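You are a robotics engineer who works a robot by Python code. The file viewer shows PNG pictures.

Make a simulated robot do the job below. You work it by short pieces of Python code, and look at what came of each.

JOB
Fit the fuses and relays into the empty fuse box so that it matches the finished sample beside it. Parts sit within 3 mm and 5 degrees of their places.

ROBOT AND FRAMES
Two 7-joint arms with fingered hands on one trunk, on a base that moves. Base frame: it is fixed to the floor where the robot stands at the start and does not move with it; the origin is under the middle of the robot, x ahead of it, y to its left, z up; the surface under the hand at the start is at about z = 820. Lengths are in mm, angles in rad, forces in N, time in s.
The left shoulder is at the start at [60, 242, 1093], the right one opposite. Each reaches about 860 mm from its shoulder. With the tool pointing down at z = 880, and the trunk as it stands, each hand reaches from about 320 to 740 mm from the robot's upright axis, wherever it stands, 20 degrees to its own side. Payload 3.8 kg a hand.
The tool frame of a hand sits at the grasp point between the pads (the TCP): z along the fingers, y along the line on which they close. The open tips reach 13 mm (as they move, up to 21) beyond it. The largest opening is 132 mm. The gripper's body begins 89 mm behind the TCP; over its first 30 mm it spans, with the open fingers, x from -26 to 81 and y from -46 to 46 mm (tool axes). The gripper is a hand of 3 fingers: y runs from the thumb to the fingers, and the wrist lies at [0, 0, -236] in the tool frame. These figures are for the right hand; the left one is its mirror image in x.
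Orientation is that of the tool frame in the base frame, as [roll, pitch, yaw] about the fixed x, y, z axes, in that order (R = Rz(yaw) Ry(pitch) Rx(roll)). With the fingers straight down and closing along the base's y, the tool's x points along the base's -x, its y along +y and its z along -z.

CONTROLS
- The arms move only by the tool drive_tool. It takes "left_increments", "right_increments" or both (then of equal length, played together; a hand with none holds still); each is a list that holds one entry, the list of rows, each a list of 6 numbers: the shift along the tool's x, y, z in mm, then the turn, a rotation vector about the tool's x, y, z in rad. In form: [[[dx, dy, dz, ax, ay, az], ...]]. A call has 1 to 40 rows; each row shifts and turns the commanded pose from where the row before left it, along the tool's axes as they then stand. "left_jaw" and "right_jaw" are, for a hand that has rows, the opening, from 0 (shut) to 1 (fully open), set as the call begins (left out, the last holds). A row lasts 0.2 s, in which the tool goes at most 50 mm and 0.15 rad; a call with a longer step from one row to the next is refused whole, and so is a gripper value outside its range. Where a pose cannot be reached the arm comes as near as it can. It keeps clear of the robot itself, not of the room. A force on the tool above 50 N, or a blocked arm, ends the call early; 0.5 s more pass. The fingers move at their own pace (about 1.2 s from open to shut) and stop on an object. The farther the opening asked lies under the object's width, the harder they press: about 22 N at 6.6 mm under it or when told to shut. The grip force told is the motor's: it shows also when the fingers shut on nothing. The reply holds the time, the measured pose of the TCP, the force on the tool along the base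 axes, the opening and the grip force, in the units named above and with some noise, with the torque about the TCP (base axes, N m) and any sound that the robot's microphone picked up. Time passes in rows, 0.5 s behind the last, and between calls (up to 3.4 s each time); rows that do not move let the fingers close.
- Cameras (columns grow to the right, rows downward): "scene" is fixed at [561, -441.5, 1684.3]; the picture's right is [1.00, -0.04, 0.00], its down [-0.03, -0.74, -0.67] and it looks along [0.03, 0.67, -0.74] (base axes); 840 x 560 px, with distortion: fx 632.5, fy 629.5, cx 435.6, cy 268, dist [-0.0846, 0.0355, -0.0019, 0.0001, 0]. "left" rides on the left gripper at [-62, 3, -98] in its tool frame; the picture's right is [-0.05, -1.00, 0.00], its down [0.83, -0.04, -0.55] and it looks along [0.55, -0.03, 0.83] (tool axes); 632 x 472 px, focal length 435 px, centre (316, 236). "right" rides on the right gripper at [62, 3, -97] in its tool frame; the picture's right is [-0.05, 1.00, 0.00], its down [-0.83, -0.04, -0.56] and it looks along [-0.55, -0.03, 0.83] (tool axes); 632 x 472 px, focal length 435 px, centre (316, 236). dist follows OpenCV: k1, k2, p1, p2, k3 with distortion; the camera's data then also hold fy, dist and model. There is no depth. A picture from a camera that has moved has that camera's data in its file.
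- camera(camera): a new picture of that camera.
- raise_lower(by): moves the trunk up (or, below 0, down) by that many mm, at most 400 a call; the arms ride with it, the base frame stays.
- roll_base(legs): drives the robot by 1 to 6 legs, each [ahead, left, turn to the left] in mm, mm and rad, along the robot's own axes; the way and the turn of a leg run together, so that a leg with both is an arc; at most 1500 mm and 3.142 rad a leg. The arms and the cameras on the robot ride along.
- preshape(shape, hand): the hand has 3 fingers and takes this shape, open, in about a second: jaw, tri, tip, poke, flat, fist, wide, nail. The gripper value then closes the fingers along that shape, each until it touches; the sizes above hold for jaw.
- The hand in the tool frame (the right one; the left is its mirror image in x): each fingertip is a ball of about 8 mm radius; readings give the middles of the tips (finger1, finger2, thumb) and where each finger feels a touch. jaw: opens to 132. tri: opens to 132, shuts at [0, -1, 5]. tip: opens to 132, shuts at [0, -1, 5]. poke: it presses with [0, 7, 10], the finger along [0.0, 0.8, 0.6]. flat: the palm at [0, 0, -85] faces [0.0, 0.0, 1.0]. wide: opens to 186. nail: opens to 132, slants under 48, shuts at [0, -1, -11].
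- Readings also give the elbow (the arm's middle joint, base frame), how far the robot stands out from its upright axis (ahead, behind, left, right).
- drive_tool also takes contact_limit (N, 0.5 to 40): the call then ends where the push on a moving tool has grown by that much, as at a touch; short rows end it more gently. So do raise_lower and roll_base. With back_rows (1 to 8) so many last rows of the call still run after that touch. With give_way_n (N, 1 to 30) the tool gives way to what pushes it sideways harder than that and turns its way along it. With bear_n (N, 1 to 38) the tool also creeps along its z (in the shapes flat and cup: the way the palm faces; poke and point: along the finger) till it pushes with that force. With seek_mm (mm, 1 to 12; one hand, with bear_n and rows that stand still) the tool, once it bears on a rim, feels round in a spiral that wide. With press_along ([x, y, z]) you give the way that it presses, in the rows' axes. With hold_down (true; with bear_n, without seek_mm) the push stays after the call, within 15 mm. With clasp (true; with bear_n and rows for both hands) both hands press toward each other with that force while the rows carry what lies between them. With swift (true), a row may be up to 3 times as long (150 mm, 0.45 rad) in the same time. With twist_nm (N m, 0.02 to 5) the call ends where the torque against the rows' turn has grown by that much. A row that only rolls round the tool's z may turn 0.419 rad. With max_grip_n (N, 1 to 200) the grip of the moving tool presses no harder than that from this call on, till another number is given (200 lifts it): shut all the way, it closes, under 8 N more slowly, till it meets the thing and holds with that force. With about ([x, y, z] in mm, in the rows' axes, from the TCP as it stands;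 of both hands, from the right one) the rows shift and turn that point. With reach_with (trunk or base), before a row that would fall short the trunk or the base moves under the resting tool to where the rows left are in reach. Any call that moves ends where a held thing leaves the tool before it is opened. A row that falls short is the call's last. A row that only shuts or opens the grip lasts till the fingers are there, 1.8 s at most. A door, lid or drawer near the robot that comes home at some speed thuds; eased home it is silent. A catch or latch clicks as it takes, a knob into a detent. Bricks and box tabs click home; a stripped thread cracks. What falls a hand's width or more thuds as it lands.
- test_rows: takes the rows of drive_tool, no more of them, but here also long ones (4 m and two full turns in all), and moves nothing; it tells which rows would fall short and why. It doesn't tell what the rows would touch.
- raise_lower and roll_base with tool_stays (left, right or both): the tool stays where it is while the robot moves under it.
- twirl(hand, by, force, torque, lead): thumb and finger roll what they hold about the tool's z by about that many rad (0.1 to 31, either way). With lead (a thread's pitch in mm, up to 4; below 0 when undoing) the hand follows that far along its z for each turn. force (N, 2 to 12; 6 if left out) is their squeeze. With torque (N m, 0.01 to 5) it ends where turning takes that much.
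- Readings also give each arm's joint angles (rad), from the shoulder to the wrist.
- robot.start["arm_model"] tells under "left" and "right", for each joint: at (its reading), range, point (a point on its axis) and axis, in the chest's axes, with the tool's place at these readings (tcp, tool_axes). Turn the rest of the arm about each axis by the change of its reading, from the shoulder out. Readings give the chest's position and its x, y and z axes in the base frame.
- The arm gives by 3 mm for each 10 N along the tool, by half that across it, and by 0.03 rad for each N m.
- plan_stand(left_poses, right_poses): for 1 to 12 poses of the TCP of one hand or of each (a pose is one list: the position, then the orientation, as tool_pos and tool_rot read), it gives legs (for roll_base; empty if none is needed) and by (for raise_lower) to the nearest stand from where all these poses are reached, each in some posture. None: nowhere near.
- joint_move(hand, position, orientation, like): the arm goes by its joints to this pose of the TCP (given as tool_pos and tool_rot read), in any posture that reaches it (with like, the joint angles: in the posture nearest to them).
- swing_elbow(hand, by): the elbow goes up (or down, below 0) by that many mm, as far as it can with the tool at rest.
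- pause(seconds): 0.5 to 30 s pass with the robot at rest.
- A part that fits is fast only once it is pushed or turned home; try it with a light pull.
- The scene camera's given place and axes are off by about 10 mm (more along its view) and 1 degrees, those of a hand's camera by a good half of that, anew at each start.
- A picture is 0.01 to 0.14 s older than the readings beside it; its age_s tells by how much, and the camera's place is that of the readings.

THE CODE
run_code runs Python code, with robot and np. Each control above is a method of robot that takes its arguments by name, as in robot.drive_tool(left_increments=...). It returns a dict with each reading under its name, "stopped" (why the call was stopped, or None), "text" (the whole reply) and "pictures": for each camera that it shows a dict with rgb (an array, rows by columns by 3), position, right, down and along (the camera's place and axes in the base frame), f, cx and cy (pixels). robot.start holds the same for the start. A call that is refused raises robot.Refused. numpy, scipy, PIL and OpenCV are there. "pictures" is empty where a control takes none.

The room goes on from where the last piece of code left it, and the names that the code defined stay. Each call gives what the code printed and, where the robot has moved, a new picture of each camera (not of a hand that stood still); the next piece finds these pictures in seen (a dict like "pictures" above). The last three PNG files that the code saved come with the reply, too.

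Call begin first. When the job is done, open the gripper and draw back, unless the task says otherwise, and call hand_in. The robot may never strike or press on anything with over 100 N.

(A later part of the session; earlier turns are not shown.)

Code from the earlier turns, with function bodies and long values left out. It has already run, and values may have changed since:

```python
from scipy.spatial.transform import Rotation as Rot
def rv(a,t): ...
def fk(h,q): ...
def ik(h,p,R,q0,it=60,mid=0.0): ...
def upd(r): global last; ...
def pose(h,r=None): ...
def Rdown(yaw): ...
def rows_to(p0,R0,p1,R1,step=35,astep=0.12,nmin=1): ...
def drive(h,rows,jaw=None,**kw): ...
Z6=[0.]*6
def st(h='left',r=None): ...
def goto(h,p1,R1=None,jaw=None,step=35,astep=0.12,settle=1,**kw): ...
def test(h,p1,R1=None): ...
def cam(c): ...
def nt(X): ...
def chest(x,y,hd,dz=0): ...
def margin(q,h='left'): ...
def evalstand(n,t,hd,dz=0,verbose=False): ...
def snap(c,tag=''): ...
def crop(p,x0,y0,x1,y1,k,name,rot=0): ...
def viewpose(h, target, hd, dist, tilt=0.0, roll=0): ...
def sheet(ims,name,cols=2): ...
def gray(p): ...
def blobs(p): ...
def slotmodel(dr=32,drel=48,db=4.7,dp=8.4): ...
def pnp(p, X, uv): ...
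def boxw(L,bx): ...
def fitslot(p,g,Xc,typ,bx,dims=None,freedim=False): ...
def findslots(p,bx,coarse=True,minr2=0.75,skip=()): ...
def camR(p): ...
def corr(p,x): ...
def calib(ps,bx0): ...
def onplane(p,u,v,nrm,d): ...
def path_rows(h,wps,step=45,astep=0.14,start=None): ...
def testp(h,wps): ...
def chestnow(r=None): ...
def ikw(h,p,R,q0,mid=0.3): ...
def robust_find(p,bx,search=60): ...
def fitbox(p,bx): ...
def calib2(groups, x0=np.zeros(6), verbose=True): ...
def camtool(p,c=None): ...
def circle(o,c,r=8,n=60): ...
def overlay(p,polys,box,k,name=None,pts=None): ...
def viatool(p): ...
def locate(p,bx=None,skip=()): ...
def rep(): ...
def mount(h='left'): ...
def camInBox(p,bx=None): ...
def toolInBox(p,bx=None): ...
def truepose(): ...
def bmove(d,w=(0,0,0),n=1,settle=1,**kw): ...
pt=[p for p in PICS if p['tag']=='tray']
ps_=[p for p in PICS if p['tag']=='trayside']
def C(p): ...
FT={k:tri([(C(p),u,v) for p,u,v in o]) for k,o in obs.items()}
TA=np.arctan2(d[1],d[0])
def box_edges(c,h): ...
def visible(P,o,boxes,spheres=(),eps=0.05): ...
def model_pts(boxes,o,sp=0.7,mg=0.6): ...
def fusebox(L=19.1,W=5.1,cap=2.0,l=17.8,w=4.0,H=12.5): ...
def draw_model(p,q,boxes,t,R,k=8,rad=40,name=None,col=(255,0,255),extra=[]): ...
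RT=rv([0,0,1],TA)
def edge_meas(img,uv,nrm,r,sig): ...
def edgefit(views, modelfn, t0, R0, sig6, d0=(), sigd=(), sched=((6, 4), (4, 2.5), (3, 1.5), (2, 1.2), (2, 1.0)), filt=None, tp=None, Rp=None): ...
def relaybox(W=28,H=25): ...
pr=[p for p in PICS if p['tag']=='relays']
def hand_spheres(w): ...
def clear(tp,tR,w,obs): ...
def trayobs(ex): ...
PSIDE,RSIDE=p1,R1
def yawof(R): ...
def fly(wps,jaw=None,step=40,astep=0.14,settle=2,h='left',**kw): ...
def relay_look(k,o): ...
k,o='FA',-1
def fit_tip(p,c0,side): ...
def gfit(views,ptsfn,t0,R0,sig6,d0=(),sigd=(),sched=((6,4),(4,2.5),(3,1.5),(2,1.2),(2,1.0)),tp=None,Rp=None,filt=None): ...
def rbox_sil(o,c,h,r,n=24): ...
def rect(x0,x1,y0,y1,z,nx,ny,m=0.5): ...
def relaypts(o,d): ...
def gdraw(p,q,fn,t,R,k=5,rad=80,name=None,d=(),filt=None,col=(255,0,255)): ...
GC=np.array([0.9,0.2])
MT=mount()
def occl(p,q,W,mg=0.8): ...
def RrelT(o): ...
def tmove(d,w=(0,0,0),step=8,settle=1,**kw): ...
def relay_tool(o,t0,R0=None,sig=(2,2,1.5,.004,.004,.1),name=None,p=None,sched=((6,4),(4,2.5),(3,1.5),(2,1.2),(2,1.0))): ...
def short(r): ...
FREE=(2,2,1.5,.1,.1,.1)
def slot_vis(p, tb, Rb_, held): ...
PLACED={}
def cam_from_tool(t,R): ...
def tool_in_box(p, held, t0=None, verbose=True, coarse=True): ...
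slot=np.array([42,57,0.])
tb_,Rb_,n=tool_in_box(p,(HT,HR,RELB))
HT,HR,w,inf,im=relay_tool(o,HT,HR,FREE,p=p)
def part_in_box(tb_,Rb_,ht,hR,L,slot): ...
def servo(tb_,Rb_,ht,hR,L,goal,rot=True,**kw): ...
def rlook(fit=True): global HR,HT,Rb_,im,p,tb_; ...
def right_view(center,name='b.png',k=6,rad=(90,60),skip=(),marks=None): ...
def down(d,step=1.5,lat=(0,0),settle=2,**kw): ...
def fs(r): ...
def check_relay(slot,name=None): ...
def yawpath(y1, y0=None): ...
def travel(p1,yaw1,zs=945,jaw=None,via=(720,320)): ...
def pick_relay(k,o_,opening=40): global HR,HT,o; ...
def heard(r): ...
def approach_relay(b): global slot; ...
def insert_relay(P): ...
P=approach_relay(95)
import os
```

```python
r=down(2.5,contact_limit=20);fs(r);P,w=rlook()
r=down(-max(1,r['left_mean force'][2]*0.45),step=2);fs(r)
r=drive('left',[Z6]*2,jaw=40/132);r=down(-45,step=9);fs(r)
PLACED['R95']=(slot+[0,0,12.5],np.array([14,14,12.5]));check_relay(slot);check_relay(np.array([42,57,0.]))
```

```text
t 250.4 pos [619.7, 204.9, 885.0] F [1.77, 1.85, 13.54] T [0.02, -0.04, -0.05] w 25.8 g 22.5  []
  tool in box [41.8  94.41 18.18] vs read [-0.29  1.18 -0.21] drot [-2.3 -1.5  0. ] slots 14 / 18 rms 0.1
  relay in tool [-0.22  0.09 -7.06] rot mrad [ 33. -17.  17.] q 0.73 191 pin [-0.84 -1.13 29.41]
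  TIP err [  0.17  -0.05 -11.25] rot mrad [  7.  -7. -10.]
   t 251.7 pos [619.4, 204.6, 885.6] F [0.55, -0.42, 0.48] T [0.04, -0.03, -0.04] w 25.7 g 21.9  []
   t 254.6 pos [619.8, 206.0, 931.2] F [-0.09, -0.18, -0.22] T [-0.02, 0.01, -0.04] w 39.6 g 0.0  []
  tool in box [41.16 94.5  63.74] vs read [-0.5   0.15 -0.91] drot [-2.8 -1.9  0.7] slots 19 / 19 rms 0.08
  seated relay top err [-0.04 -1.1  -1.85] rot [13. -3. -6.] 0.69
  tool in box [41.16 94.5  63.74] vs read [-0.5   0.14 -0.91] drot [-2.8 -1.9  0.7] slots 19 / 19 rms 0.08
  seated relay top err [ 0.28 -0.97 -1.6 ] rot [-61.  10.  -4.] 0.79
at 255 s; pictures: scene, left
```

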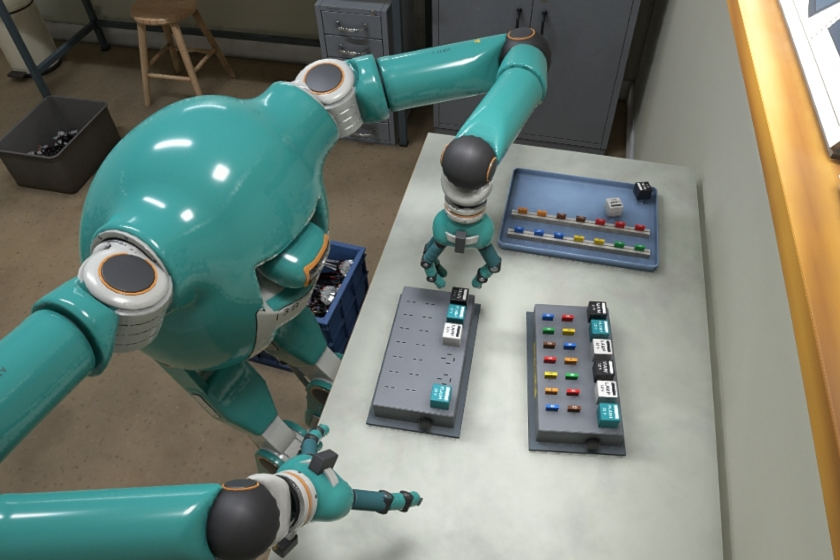

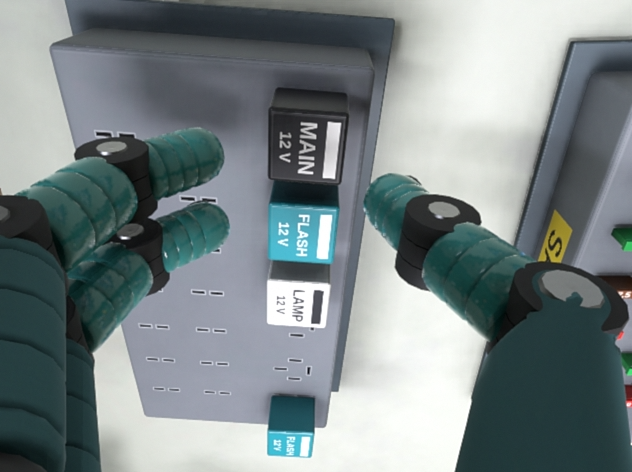

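```python
def insert_relay(P):
    r=down(P[2]+3.5,contact_limit=4);fs(r);P,w=rlook()
    assert P[2]<-1.5 and not r['stopped'],'not entered'
    snapd=False
    for i in range(12):
        r=down(8 if i==0 else 2.5,contact_limit=20);fs(r);snapd=snapd or bool(heard(r))
        if snapd or r['stopped'] or r['left_mean force'][2]>28:break
    assert snapd
    for i in range(3):
        r=down(2.5,contact_limit=20);fs(r);P,w=rlook()
        if r['left_mean force'][2]>15.5:break
    assert P[2]<-10.8
    r=down(-max(1,r['left_mean force'][2]*0.45),step=2);fs(r)
    r=drive('left',[Z6]*2,jaw=40/132);r=down(-45,step=9);fs(r)
    PLACED['R%d'%slot[1]]=(slot+[0,0,12.5],np.array([14,14,12.5]));check_relay(slot)
pick_relay('LB',-1,38)
P=approach_relay(-57)
os.remove('a.png')
```

```text
LB clear [(5.2, 'r6'), (9.5, 'rail2'), (19.8, 'r5')]
  relay in tool [-1.09 -1.36 34.93] rot mrad [ 1. -6. 10.] q 0.73 200 pin [-1.33 -1.41 71.43]
  relay in tool [ 0.66 -1.06 10.39] rot mrad [1. 4. 3.] q 0.78 200 pin [ 0.81 -1.08 46.89]
  relay in tool [ 1.44  0.49 -5.63] rot mrad [0. 4. 3.] q 0.83 200 pin [ 1.58  0.48 30.87]
   t 261.4 pos [944.1, 449.1, 854.8] F [0.0, -0.04, 0.15] T [-0.03, -0.04, 0.0] w 23.8 g 21.5  []
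   t 262.9 pos [943.1, 447.7, 895.9] F [-0.34, -0.2, -0.26] T [-0.01, 0.01, -0.01] w 23.8 g 21.4  []
  relay in tool [ 1.94  1.76 -5.68] rot mrad [20. -4. -3.] q 0.88 182 pin [ 1.79  1.03 30.81]
  tool in box [ 40.76 -55.51  66.72] vs read [ 0.55  1.55 -0.62] drot [ 0.2 -0.5 -0.5] slots 11 / 30 rms 0.08
  relay in tool [ 1.8   1.49 -5.88] rot mrad [26. -7. -3.] q 0.87 182 pin [ 1.55  0.56 30.61]
  TIP err [-1.71 -0.09 36.11] rot mrad [  6. -29.  -0.]
  tool in box [ 42.98 -53.75  42.31] vs read [-0.01  0.3  -1.2 ] drot [-0.8 -0.7 -0.9] slots 8 / 25 rms 0.08
  relay in tool [ 1.75  1.45 -6.01] rot mrad [26. -7. -4.] q 0.89 182 pin [ 1.49  0.49 30.48]
  TIP err [-0.32  1.62 11.87] rot mrad [2. 0. 1.]
  tool in box [ 44.17 -55.77  33.37] vs read [ 0.64  0.98 -0.08] drot [-0.8 -0.1  0.6] slots 8 / 25 rms 0.1
  relay in tool [ 1.76  1.45 -6.02] rot mrad [28. -8. -6.] q 0.86 182 pin [ 1.46  0.43 30.47]
  TIP err [ 0.89 -0.36  2.93] rot mrad [ 4. -1.  2.]
  tool in box [ 44.07 -55.76  33.54] vs read [0.66 0.95 0.03] drot [-0.8 -0.7  0.8] slots 8 / 25 rms 0.1
  relay in tool [ 1.75  1.45 -6.03] rot mrad [28. -8. -5.] q 0.84 182 pin [ 1.46  0.42 30.46]
  TIP err [ 0.83 -0.37  3.11] rot mrad [ 3. -2.  1.]
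  tool in box [ 42.87 -54.9   33.51] vs read [ 0.54  0.58 -0.17] drot [-0.4 -0.5  0.1] slots 8 / 25 rms 0.11
  relay in tool [ 1.72  1.46 -6.12] rot mrad [29. -7. -5.] q 0.84 183 pin [ 1.44  0.41 30.36]
  TIP err [-0.33  0.5   3.18] rot mrad [ 2. -3.  1.]
at 270 s; pictures: scene, left
```

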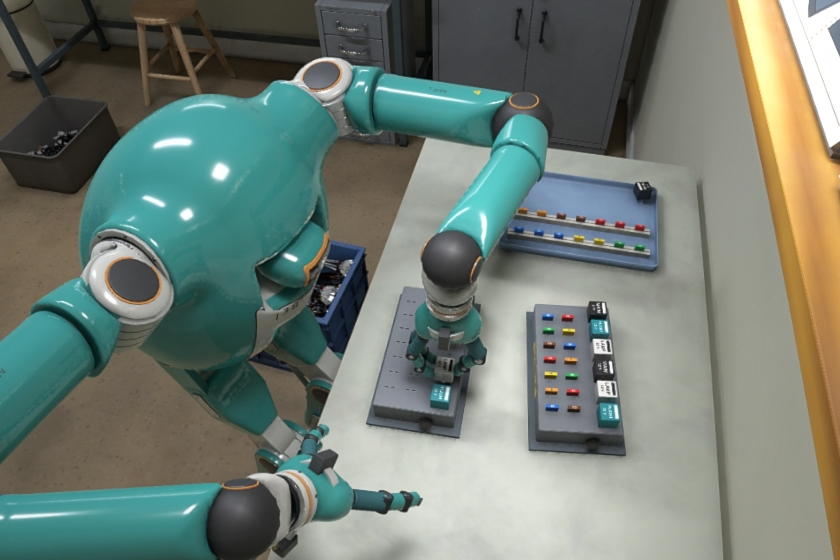

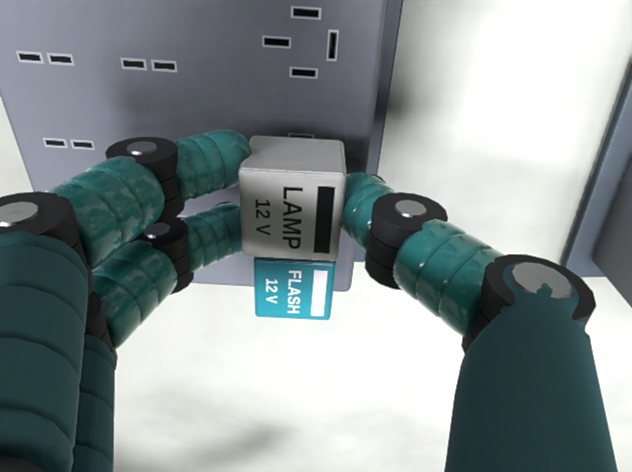

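```python
insert_relay(P)
pick_relay('MB',1)
P=approach_relay(-19)
os.remove('a.png')
```

```text
t 271.7 pos [587.7, 59.2, 896.2] F [-0.12, 0.28, 3.84] T [-0.03, -0.01, 0.0] w 24.0 g 22.0 stopped in row 7 (left hand): the force on the tool changed by as much as was asked; the commanded pose now lies on the row's line, as far along as the tool got ["stopped in row 7 (left hand): the force on the tool changed by as much as was asked; the commanded pose now lies on the row's line, as far along as the tool got"]
  tool in box [ 41.97 -55.12  29.14] vs read [-0.    1.09 -1.08] drot [-0.1 -0.6 -1.5] slots 8 / 25 rms 0.1
  relay in tool [ 1.64  1.18 -6.39] rot mrad [22. -4. -7.] q 0.81 183 pin [ 1.49  0.38 30.1 ]
  TIP err [-1.19  0.24 -0.93] rot mrad [-1.  4.  4.]
Traceback (most recent call last):
  File "code60", line 2, in <module>
    insert_relay(P)
    ~~~~~~~~~~~~^^^
  File "code59", line 4, in insert_relay
    assert P[2]<-1.5 and not r['stopped'],'not entered'
           ^^^^^^^^^^^^^^^^^^^^^^^^^^^^^^
AssertionError: not entered
at 272 s; pictures: scene, left
```

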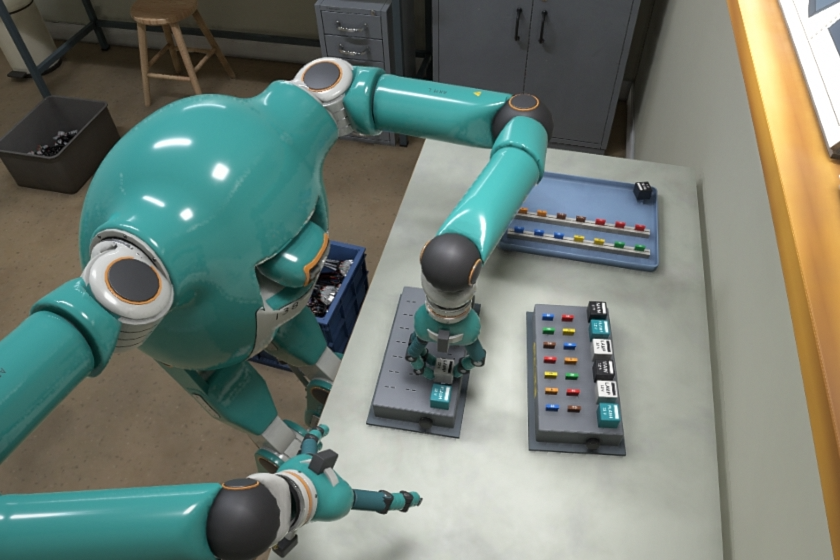

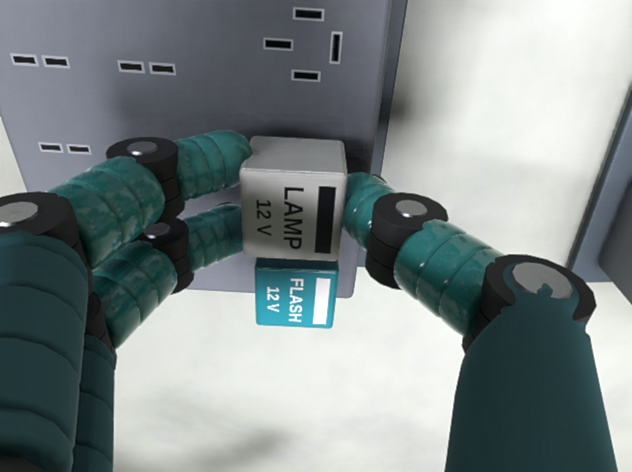

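```python
def enter_relay(P):
    for k in range(6):
        if k or P[2]<0.5:
            if P[2]<0.5:down(-3,step=3,settle=1)
            for i in range(6):
                P,w=rlook();e=P-slot
                if np.linalg.norm(e[:2])<0.55 and P[2]>0:break
                g=slot+[0,0,1.5];g[:2]+=0.25*e[:2];servo(tb_,Rb_,HT,HR,36.5,g,rot=np.abs(w).max()>0.02,contact_limit=3)
        r=down(P[2]+3.5,contact_limit=4,lat=-0.5*(P-slot)[:2]);fs(r);P,w=rlook()
        if P[2]<-1.8:return P
    raise RuntimeError('not entered')
def insert_relay(P):
    P=enter_relay(P)
    snapd=False
    for i in range(12):
        r=down(8 if i==0 else 2.5,contact_limit=20);fs(r);snapd=snapd or bool(heard(r))
        if snapd or r['stopped'] or r['left_mean force'][2]>28:break
    assert snapd
    for i in range(3):
        r=down(2.5,contact_limit=20);fs(r);P,w=rlook()
        if r['left_mean force'][2]>15.5:break
    assert P[2]<-10.8
    r=down(-max(1,r['left_mean force'][2]*0.45),step=2);fs(r)
    r=drive('left',[Z6]*2,jaw=40/132);r=down(-45,step=9);fs(r)
    PLACED['R%d'%slot[1]]=(slot+[0,0,12.5],np.array([14,14,12.5]));check_relay(slot)
def fs(r):print('   t',r['time'],'pos',r['left_tool_pos'],'F',r.get('left_mean force',r['left_ft_force']),'T',r['left_wrist_torque'],'w',r['left_grip_width'],'g',r['left_grasp_force'],(r['stopped'] or '')[:90],heard(r))
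P,w=rlook();insert_relay(P)
pick_relay('MB',1)
P=approach_relay(-19)
os.remove('a.png')
```

```text
tool in box [ 41.97 -55.12  29.14] vs read [-0.    1.09 -1.07] drot [-0.2 -0.6 -1.4] slots 8 / 25 rms 0.1
  relay in tool [ 1.63  1.18 -6.4 ] rot mrad [22. -4. -8.] q 0.81 183 pin [ 1.48  0.38 30.09]
  TIP err [-1.19  0.25 -0.92] rot mrad [-1.  4.  4.]
  tool in box [ 41.84 -55.2   31.95] vs read [ 1.41  0.62 -0.66] drot [-0.4 -1.1 -1. ] slots 8 / 25 rms 0.1
  relay in tool [ 1.67  1.15 -6.27] rot mrad [19. -3. -8.] q 0.84 183 pin [ 1.55  0.44 30.23]
  TIP err [-1.41  0.09  1.76] rot mrad [-2.  7.  4.]
  tool in box [ 43.37 -55.97  31.96] vs read [ 0.32  0.54 -0.87] drot [-0.2 -1.4 -0.3] slots 8 / 25 rms 0.11
  relay in tool [ 1.67  1.14 -6.28] rot mrad [19. -4. -9.] q 0.83 183 pin [ 1.53  0.45 30.22]
  TIP err [ 0.11 -0.66  1.77] rot mrad [-2.  8.  5.]
  tool in box [ 42.01 -55.21  31.84] vs read [ 0.66 -0.   -1.01] drot [-0.4 -0.7 -1.2] slots 8 / 25 rms 0.11
  relay in tool [ 1.67  1.14 -6.25] rot mrad [20. -3. -8.] q 0.81 183 pin [ 1.56  0.43 30.24]
  TIP err [-1.24  0.08  1.63] rot mrad [-2.  7.  4.]
  tool in box [ 43.63 -54.93  31.95] vs read [ 1.08  0.96 -0.46] drot [ 0.1 -0.7 -1.7] slots 8 / 25 rms 0.1
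  relay in tool [ 1.67  1.14 -6.27] rot mrad [19. -3. -8.] q 0.84 183 pin [ 1.57  0.45 30.23]
  TIP err [0.41 0.32 1.75] rot mrad [-4.  6.  5.]
   t 275.3 pos [589.4, 59.0, 895.1] F [0.38, -0.43, 0.59] T [-0.01, -0.01, -0.02] w 24.0 g 22.0  []
  tool in box [ 43.42 -55.24  27.12] vs read [ 0.98  0.63 -1.07] drot [-0.3  0.7 -0.9] slots 6 / 24 rms 0.09
  relay in tool [ 1.62  1.14 -6.4 ] rot mrad [20.  2. -8.] q 0.84 183 pin [ 1.68  0.4  30.09]
  TIP err [ 0.22 -0.05 -2.94] rot mrad [-6.  6.  3.]
   t 277.1 pos [590.1, 58.6, 888.8] F [0.26, 1.05, 10.24] T [0.04, 0.03, 0.03] w 24.4 g 22.5  []
   t 278.1 pos [588.7, 57.9, 889.1] F [0.42, 0.53, 13.09] T [0.03, 0.01, 0.01] w 24.5 g 21.4  []
   t 279.1 pos [589.0, 58.2, 885.5] F [0.57, 0.13, 12.51] T [-0.01, -0.02, -0.02] w 24.7 g 22.1  ['heard: snap']
   t 280.1 pos [589.4, 57.7, 883.8] F [1.33, -0.12, 13.66] T [0.03, -0.09, -0.04] w 24.8 g 21.6  []
  tool in box [ 43.   -55.6   17.05] vs read [ 0.83  0.9  -0.61] drot [ 0.9 -0.5 -1. ] slots 7 / 25 rms 0.12
  relay in tool [ 1.87  0.91 -7.25] rot mrad [ 20. -13.  -7.] q 0.86 184 pin [ 1.38  0.18 29.24]
  TIP err [  0.14  -0.23 -12.16] rot mrad [5. 3. 3.]
   t 281.3 pos [589.8, 57.6, 883.4] F [1.49, 1.3, 17.28] T [0.01, -0.06, 0.06] w 25.0 g 22.0  []
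  tool in box [ 43.39 -55.65  16.66] vs read [ 0.78  0.93 -0.62] drot [-0.2  0.5 -1.6] slots 6 / 24 rms 0.09
  relay in tool [ 1.81  1.58 -7.57] rot mrad [ 28. -14.  -5.] q 0.87 184 pin [ 1.31  0.57 28.91]
  TIP err [  0.14  -0.27 -12.22] rot mrad [ 3. -4.  1.]
   t 282.8 pos [589.9, 57.7, 884.3] F [0.57, -2.57, 2.54] T [-0.02, -0.02, 0.06] w 24.3 g 21.9  []
   t 285.7 pos [591.3, 58.0, 928.1] F [0.47, 0.06, 0.29] T [-0.01, -0.02, -0.02] w 40.2 g 0.0  []
  tool in box [ 45.43 -54.99  61.2 ] vs read [ 1.09  1.27 -1.17] drot [ 0.3 -0.4 -0.2] slots 8 / 25 rms 0.1
  seated relay top err [ 0.   -0.21 -0.56] rot [ 2. -0.  2.] 0.89
MB clear [(68.3, 'rail2'), (68.7, 'r6'), (72.2, 'r7')]
  relay in tool [ 4.24  1.06 35.44] rot mrad [ 0. -2. -1.] q 0.73 200 pin [ 4.17  1.05 71.94]
  relay in tool [ 0.66 -1.32  9.28] rot mrad [ 0. -2. -0.] q 0.65 200 pin [ 0.57 -1.32 45.78]
  relay in tool [ 0.3  -0.5  -5.03] rot mrad [-1. -3.  1.] q 0.67 200 pin [ 0.18 -0.48 31.47]
   t 293.8 pos [1013.1, 492.4, 854.5] F [-0.28, -0.12, 0.05] T [-0.02, -0.01, 0.01] w 23.9 g 22.2  []
   t 295.3 pos [1013.5, 492.3, 893.6] F [0.18, 0.38, -0.14] T [0.02, -0.02, 0.01] w 23.9 g 22.3  []
  relay in tool [ 0.32 -0.85 -5.2 ] rot mrad [ 15.  -4. -16.] q 0.38 192 pin [ 0.18 -1.39 31.3 ]
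Traceback (most recent call last):
  File "code61", line 29, in <module>
    pick_relay('MB',1)
    ~~~~~~~~~~^^^^^^^^
  File "code52", line 36, in pick_relay
    assert inf['q']>0.55 and np.abs(w).max()<0.09
           ^^^^^^^^^^^^^^^^^^^^^^^^^^^^^^^^^^^^^^
AssertionError
at 295 s; pictures: scene, left, a.png
```

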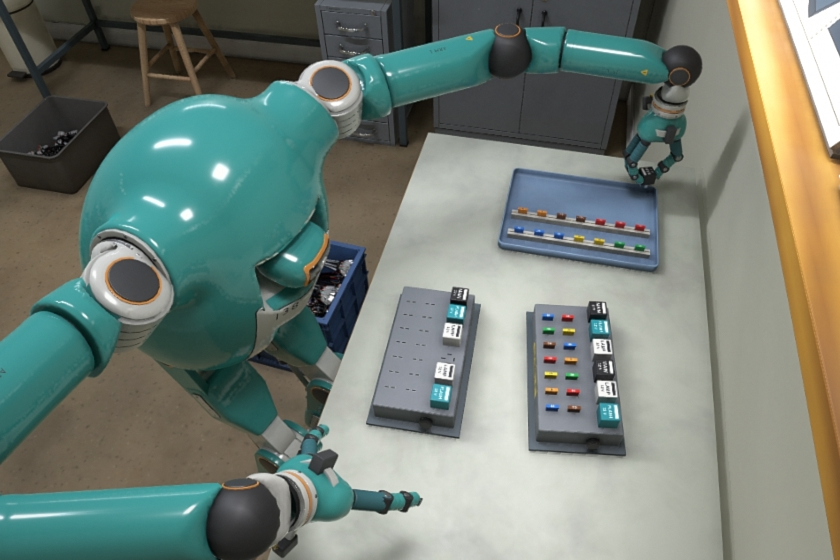

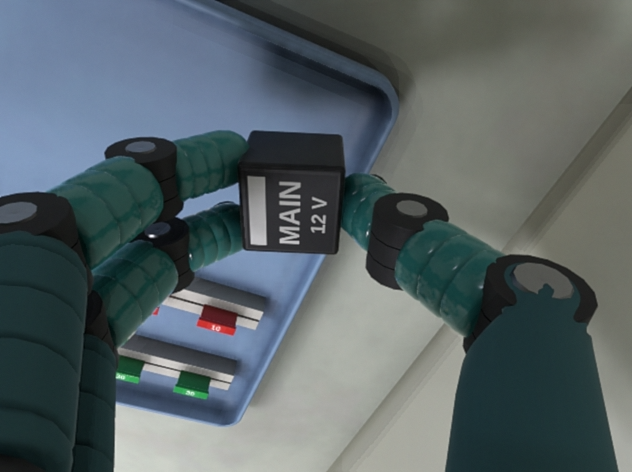

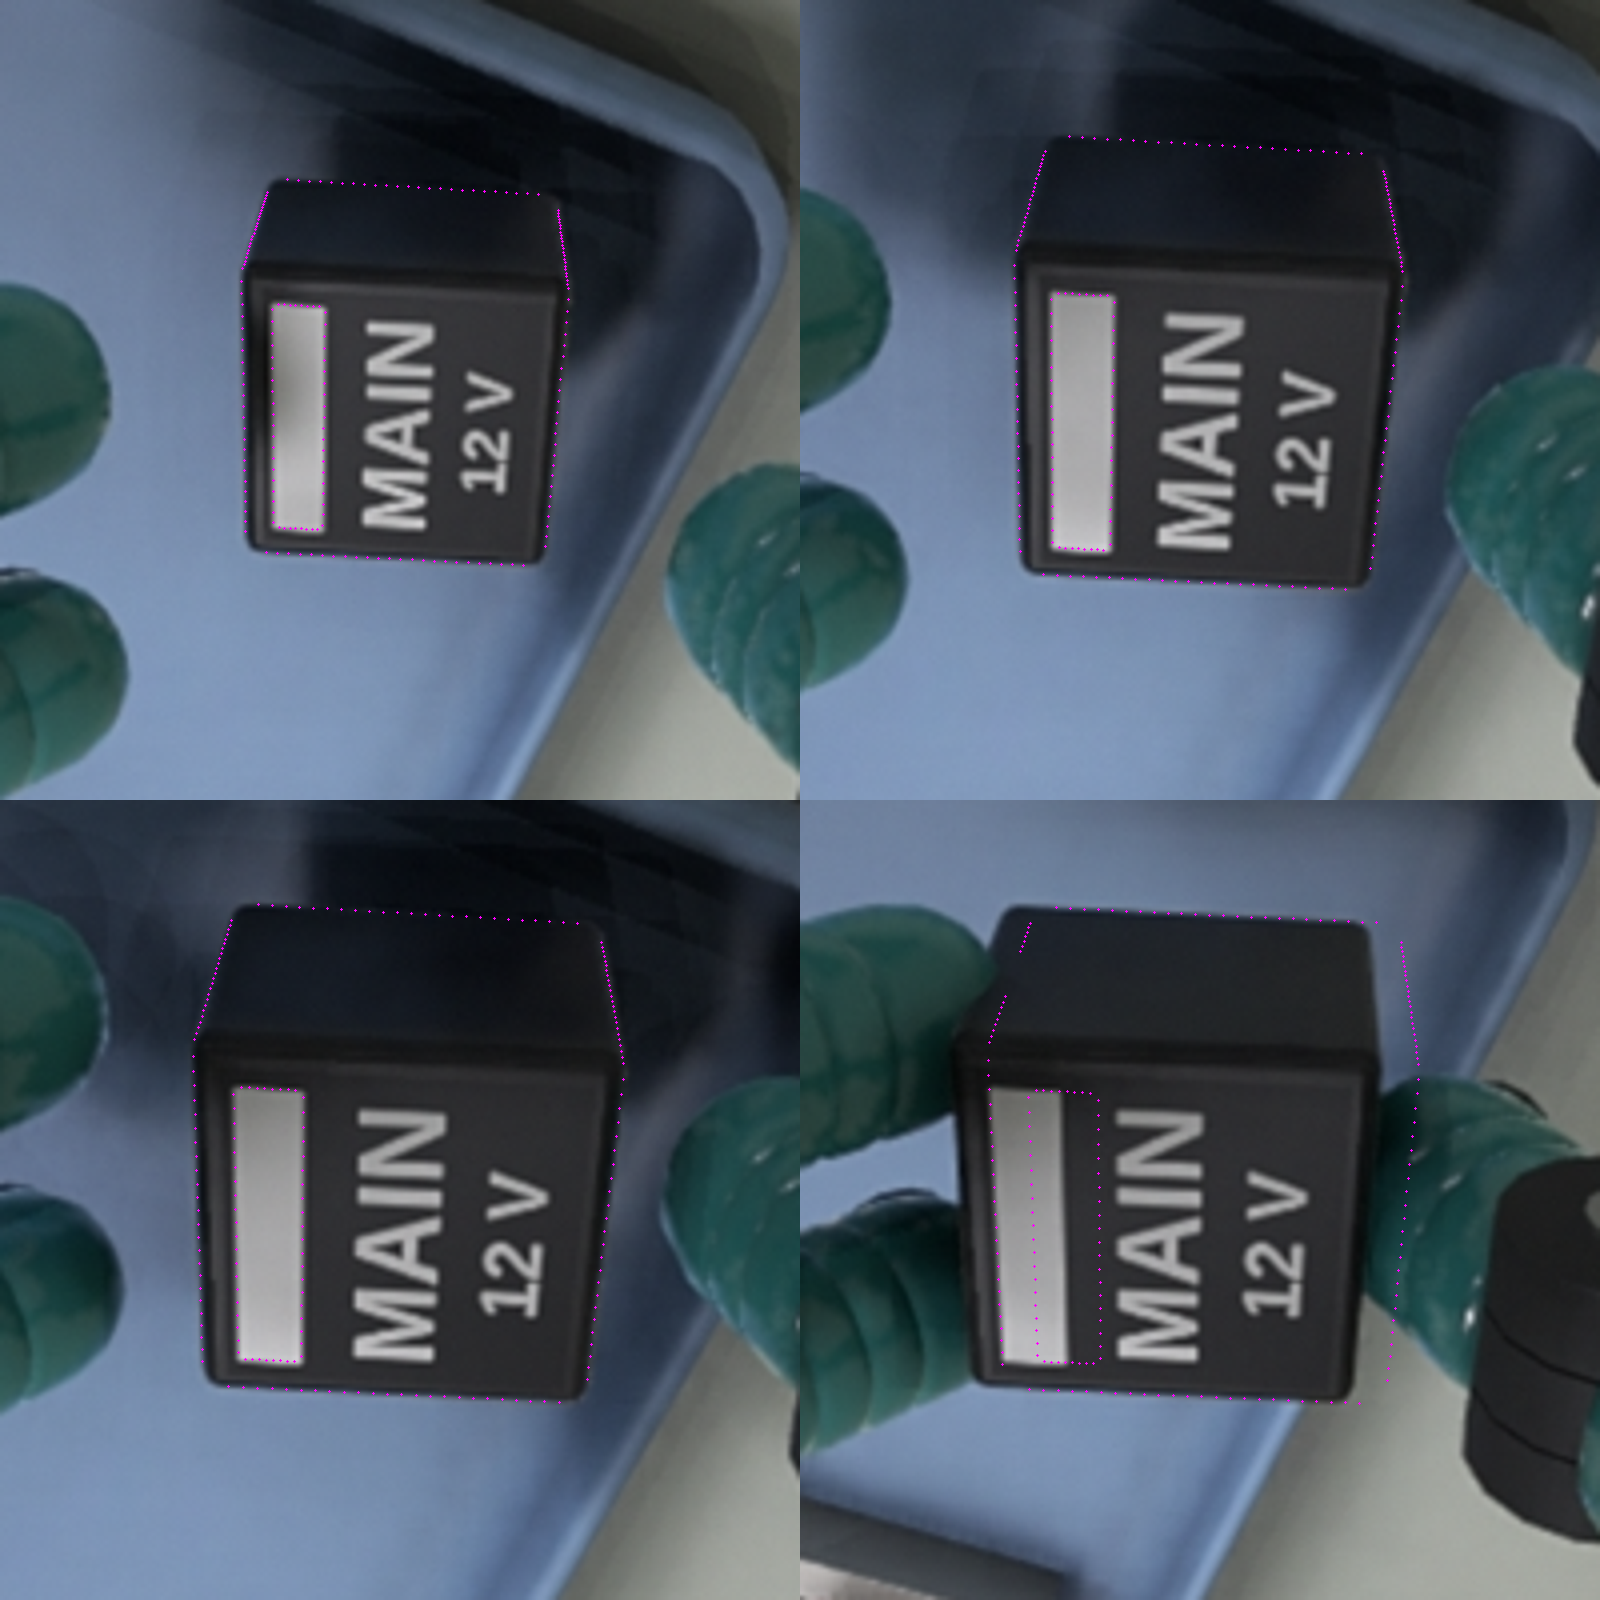

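```python
HT,HR,w,inf,im=relay_tool(o,HT+[0,2.6,0],HR,FREE)
assert inf['q']>0.6
P=approach_relay(-19)
```

```text
relay in tool [ 0.36  1.61 -5.18] rot mrad [ 20.  -4. -17.] q 0.83 183 pin [ 0.19  0.89 31.31]
  tool in box [ 42.63 -19.54  67.54] vs read [-1.07 -0.16 -0.64] drot [ 2.3  1.3 -0.4] slots 14 / 18 rms 0.06
  relay in tool [ 0.38  1.38 -5.17] rot mrad [ 18.  -6. -19.] q 0.75 183 pin [ 0.15  0.74 31.33]
  TIP err [ 1.39 -0.37 36.21] rot mrad [-5. 17. 17.]
  tool in box [ 40.41 -19.03  41.46] vs read [-1.    0.07 -0.31] drot [ 3.5  1.2 -0.2] slots 15 / 20 rms 0.07
  relay in tool [ 0.24  1.17 -5.43] rot mrad [  9. -23. -18.] q 0.7 183 pin [-0.6   0.84 31.06]
  TIP err [-0.28 -0.23 10.41] rot mrad [-10.  -6.  -0.]
  tool in box [ 40.67 -19.13  35.24] vs read [-1.03 -0.35 -0.56] drot [ 2.2  0.7 -0.9] slots 14 / 19 rms 0.07
  relay in tool [ 0.2   1.16 -5.55] rot mrad [ 14. -27. -17.] q 0.68 184 pin [-0.78  0.64 30.93]
  TIP err [-0.15 -0.56  4.32] rot mrad [-15.  -3.  -1.]
at 304 s; pictures: scene, left
```

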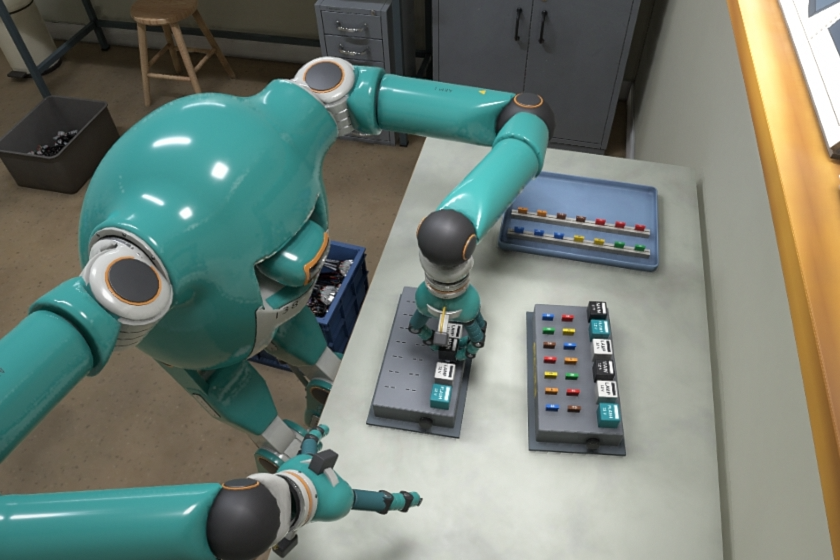

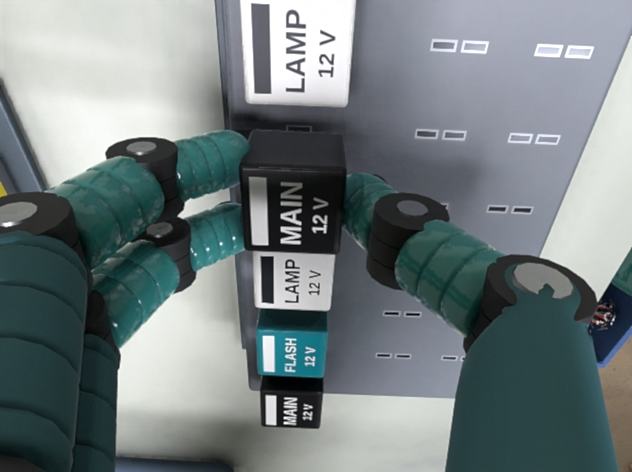

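```python
P=P+[0,0.55,0]
insert_relay(P)
```

```text
t 305.3 pos [596.8, 96.3, 895.7] F [0.71, -0.05, 0.38] T [-0.03, -0.02, 0.03] w 23.8 g 22.2  []
  tool in box [ 40.82 -18.48  27.94] vs read [-0.87 -0.11 -1.31] drot [ 2.1  1.5 -1. ] slots 13 / 19 rms 0.06
  relay in tool [ 0.28  1.13 -5.42] rot mrad [  7. -29. -18.] q 0.69 183 pin [-0.79  0.88 31.07]
  TIP err [ 0.25  0.1  -3.11] rot mrad [-17. -10.   0.]
   t 307.1 pos [596.4, 95.3, 890.0] F [0.54, 0.79, 8.7] T [0.0, -0.01, 0.03] w 23.8 g 21.9  []
   t 308.1 pos [597.8, 95.9, 888.9] F [0.28, 0.66, 12.64] T [0.02, -0.01, 0.02] w 23.9 g 22.1  []
   t 309.1 pos [596.9, 95.9, 886.5] F [0.55, 2.04, 16.01] T [0.04, 0.0, -0.03] w 24.3 g 22.0  []
   t 310.1 pos [596.4, 95.8, 885.0] F [0.63, 1.62, 12.35] T [0.03, -0.06, 0.01] w 24.3 g 21.8  ['heard: snap']
   t 311.1 pos [596.4, 95.8, 884.6] F [0.86, 3.02, 17.32] T [0.02, -0.03, 0.0] w 23.8 g 22.0  []
  tool in box [ 40.96 -18.83  17.22] vs read [-0.99 -0.05 -0.98] drot [2.7 1.9 0.5] slots 11 / 19 rms 0.07
  relay in tool [-0.14  1.14 -6.69] rot mrad [  6. -75. -14.] q 0.62 187 pin [-2.87  0.92 29.71]
  TIP err [  0.47  -2.44 -12.49] rot mrad [-65. -14.  -5.]
   t 312.4 pos [596.5, 95.9, 885.5] F [0.04, 0.51, 2.82] T [0.05, -0.01, 0.02] w 24.0 g 21.8  []
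   t 315.3 pos [597.6, 96.5, 930.0] F [-0.02, 0.13, -0.19] T [-0.04, 0.0, -0.02] w 39.7 g 0.0  []
  tool in box [ 41.27 -17.84  62.88] vs read [-1.37 -0.17 -0.41] drot [ 2.8  1.7 -1.2] slots 14 / 20 rms 0.07
  seated relay top err [-0.04  0.61 -1.94] rot [ 3. -3.  4.] 0.81
at 315 s; pictures: scene, left
```

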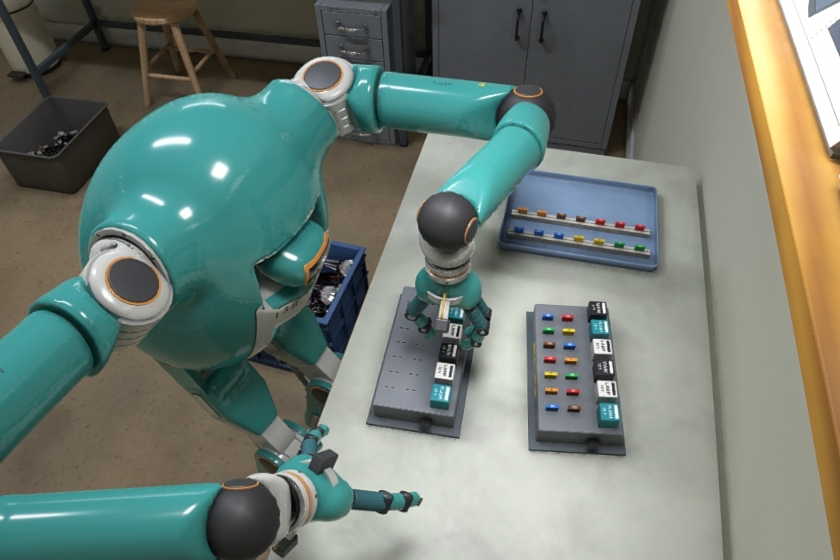

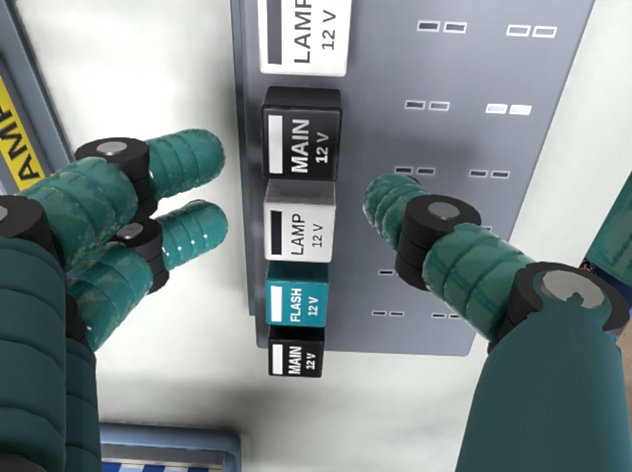

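```python
FD=np.array([19.1,5.1,2.0,17.8,4.0,12.5])
def fusepts(o,d):
    bx=fusebox(*(d if len(d) else FD));P=[];T=[];W=[]
    for bi,(c,h) in enumerate(bx):
        for ei,(a,b) in enumerate(box_edges(c,h)):
            ax=ei//4;n=[24,7,2][ax] if bi==0 else [22,6,14][ax];L=np.linalg.norm(b-a);mg=0.6
            ts=np.linspace(mg,L-mg,n)/L;P.append(a+np.outer(ts,b-a));T.append(np.tile((b-a)/L,(n,1)))
            # silhouette edge or top-face edge?
            o1,o2=[i for i in range(3) if i!=ax];f=[(o[i]-a[i])*np.sign(a[i]-c[i])>0 for i in(o1,o2)]
            sil=f[0]!=f[1];top=bi==0 and ax!=2 and a[2]>-0.01
            w=1.0 if sil else 0.0
            if top and not sil:
                i=o1;w=0.8 if abs(o[i]-a[i])/np.linalg.norm(o-a)>0.12 else 0.5
            if bi==0 and ax!=2 and not top:w*=0.0 if ax==1 else 0.4
            if bi==1 and ax!=2 and a[2]>-5:w=0
            if bi==1 and ax==2 and f[0] and f[1]:w=0.5
            W.append(np.full(n,w))
    P,T,W=np.vstack(P),np.vstack(T),np.concatenate(W)
    return P,T,visible(P,o,bx)&(W>0),W
ds=[]
for kk,pp in(('y4',ps_[1]),('y5',ps_[1]),('g6',ps_[1]),('b3',ps_[1]),('b2',ps_[0]),('b1',ps_[0]),('r5',ps_[1]),('r6',ps_[1]),('o1',ps_[0]),('y5',pt[1]),('r5',pt[1]),('g6',pt[2]),('b2',pt[0]),('o2',pt[0]),('o2',pr[0]),('r6',pr[2])):
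    t,R,d,inf=gfit([(pp,C(pp))],fusepts,FT[kk],RT,[2,2,.3,.01,.01,.03],FD,[.5,.5,.5,.5,.5,1],sched=((4,2.5),(3,1.5),(2,1.2),(2,1)));print(kk,pp['tag'],t-FT[kk],d,round(inf['q'],2))
RF=Rdown(np.pi+TA)
k='b2';travel(FT[k]+[0,0,30],np.pi+TA,jaw=15/132);st()
```

```text
y4 trayside [-0.13  0.21 -0.02] [18.94  5.18  1.99 17.63  3.74 11.95] 0.73
y5 trayside [ 0.54 -0.35 -0.02] [18.97  5.16  1.97 17.74  3.92 11.83] 0.76
g6 trayside [ 0.4  -0.29 -0.03] [18.79  4.85  1.99 17.6   3.81 11.67] 0.75
b3 trayside [-0.36  0.16 -0.03] [18.81  4.96  2.01 17.55  3.62 11.88] 0.72
b2 trayside [ 0.68  0.37 -0.02] [18.84  5.    1.98 17.64  3.83 11.66] 0.79
b1 trayside [ 1.17 -0.16 -0.04] [18.9   4.98  2.01 17.54  3.76 11.68] 0.72
r5 trayside [ 0.02 -0.63 -0.03] [19.07  5.28  2.   17.62  3.92 11.83] 0.72
r6 trayside [-0.63 -0.64 -0.03] [18.97  5.19  1.99 17.79  3.98 11.82] 0.66
o1 trayside [ 1.2   0.09 -0.01] [19.09  5.43  2.01 17.54  3.85 11.84] 0.7
y5 tray [ 0.29 -0.16 -0.02] [18.85  4.82  2.01 17.86  3.04 11.72] 0.72
r5 tray [-0.2  -0.36 -0.02] [18.71  5.21  2.01 17.72  3.63 12.17] 0.66
g6 tray [ 0.22  0.53 -0.02] [18.75  5.05  1.99 17.64  3.77 12.36] 0.69
b2 tray [-1.18  0.57 -0.01] [18.76  4.98  1.97 17.67  3.58 12.25] 0.6
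o2 tray [-0.69  0.81 -0.01] [18.85  5.07  1.99 17.67  3.8  12.18] 0.72
o2 relays [ 0.29  1.3  -0.02] [19.    5.07  1.92 17.7   3.79 11.97] 0.75
r6 relays [-0.15 -0.43 -0.02] [18.63  4.87  1.94 17.63  3.73 12.13] 0.69
t 319.0 left [781.8, 389.4, 876.4] [-3.139, -0.005, 2.891] F [0.3, -0.7, -1.2] w 14.8 g 0.2 q [1.473, 1.686, -1.129, 2.054, -1.456, 1.388, -0.567]
at 319 s; pictures: scene, left
```

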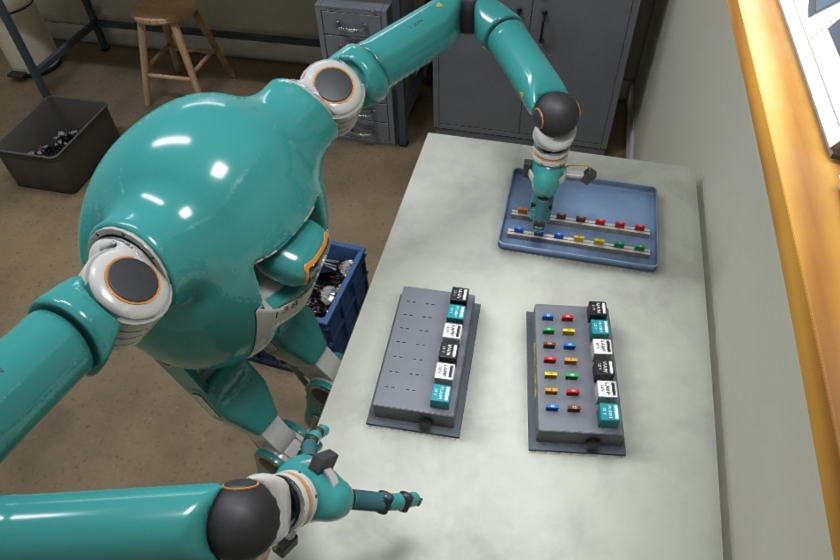

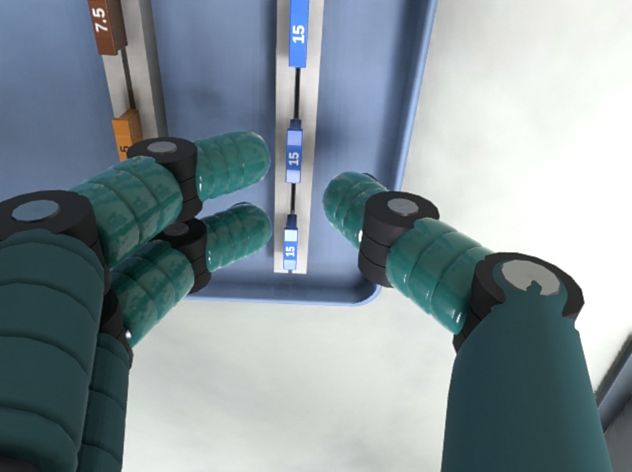

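```python
FD=np.array([18.9,5.05,2.0,17.65,3.8,12.0]);FZ=848.5
RFT=Rdown(np.pi).T
def fuse_tool(t0,R0=None,sig=(2,2,0.7,.02,.005,.05),p=None,starts=((0,0,0),),draw=True,quiet=False):
    p=p or snap('left','fu')
    if R0 is None:R0=p['tR'].T@RT
    best=None
    for s0 in starts:
        o_=gfit([(p,MT)],fusepts,np.array(t0,float)+s0,R0,sig,tp=np.array(t0,float),filt=lambda p,q,W:occl(p,q,W,0.3),sched=((5,3),(3,2),(2,1.2),(2,1.0)))
        if best is None or o_[3]['q']>best[3]['q']:best=o_
    t,R,d,inf=best;w=Rot.from_matrix(R@RFT.T).as_rotvec()
    if not quiet:print('  fuse in tool',t,'rot mrad',(w*1000).round(0),'q',round(inf['q'],2),inf['n'],'tip',t+R@[0,0,-18.5],'sd',inf['sd'][:3],(inf['sd'][3:]*1000).round(0))
    im=gdraw(p,MT,fusepts,t,R,k=6,rad=60,filt=lambda p,q,W:occl(p,q,W,0.3)) if draw else None
    return t,R,w,inf,im
GRID=[(x,y,0) for x in(0,-1.8,1.8) for y in(0,-1.5,1.5)]
def pred_tool(p,X):return p['tR'].T@(np.array(X)-C(p)['position'])+MT['position']
p=snap('left','fu');t,R,w,inf,im0=fuse_tool(pred_tool(p,FT[k]),p=p,starts=GRID)
tgt=np.array([GC[0],GC[1],1.0])
tmove(t-tgt-[0,0,12],[0,0,w[2]]);p=snap('left','fu');t0=tgt+[0,0,pred_tool(p,FT[k])[2]-1]
t,R,w,inf,im1=fuse_tool(t0,p=p,starts=GRID)
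r=tmove(t-tgt,step=4,contact_limit=3);fs(r);p=snap('left','fu');t0=np.r_[GC,pred_tool(p,FT[k])[2]]
t,R,w,inf,im2=fuse_tool(t0,p=p,starts=GRID);sheet([im0,im1,im2],'a.png',3)
```

```text
fuse in tool [-1.82  1.91 27.54] rot mrad [-10.  -6.  -7.] q 0.6 124 tip [-1.93  2.1  46.04] sd [0.27 0.07 0.6 ] [12.  5. 10.]
  fuse in tool [ 0.61  0.01 12.52] rot mrad [ 1.  0. -2.] q 0.64 100 tip [ 0.62 -0.01 31.02] sd [0.27 0.05 0.56] [10.  5.  9.]
   t 320.7 pos [787.5, 388.2, 850.9] F [1.0, 0.4, 0.3] T [-0.01, 0.02, 0.01] w 14.8 g 0.0  []
  fuse in tool [2.69 0.06 2.52] rot mrad [-14.  -0.  32.] q 0.65 98 tip [ 2.69  0.32 21.02] sd [0.29 0.05 0.53] [12.  5.  8.]
at 321 s; pictures: scene, left
```

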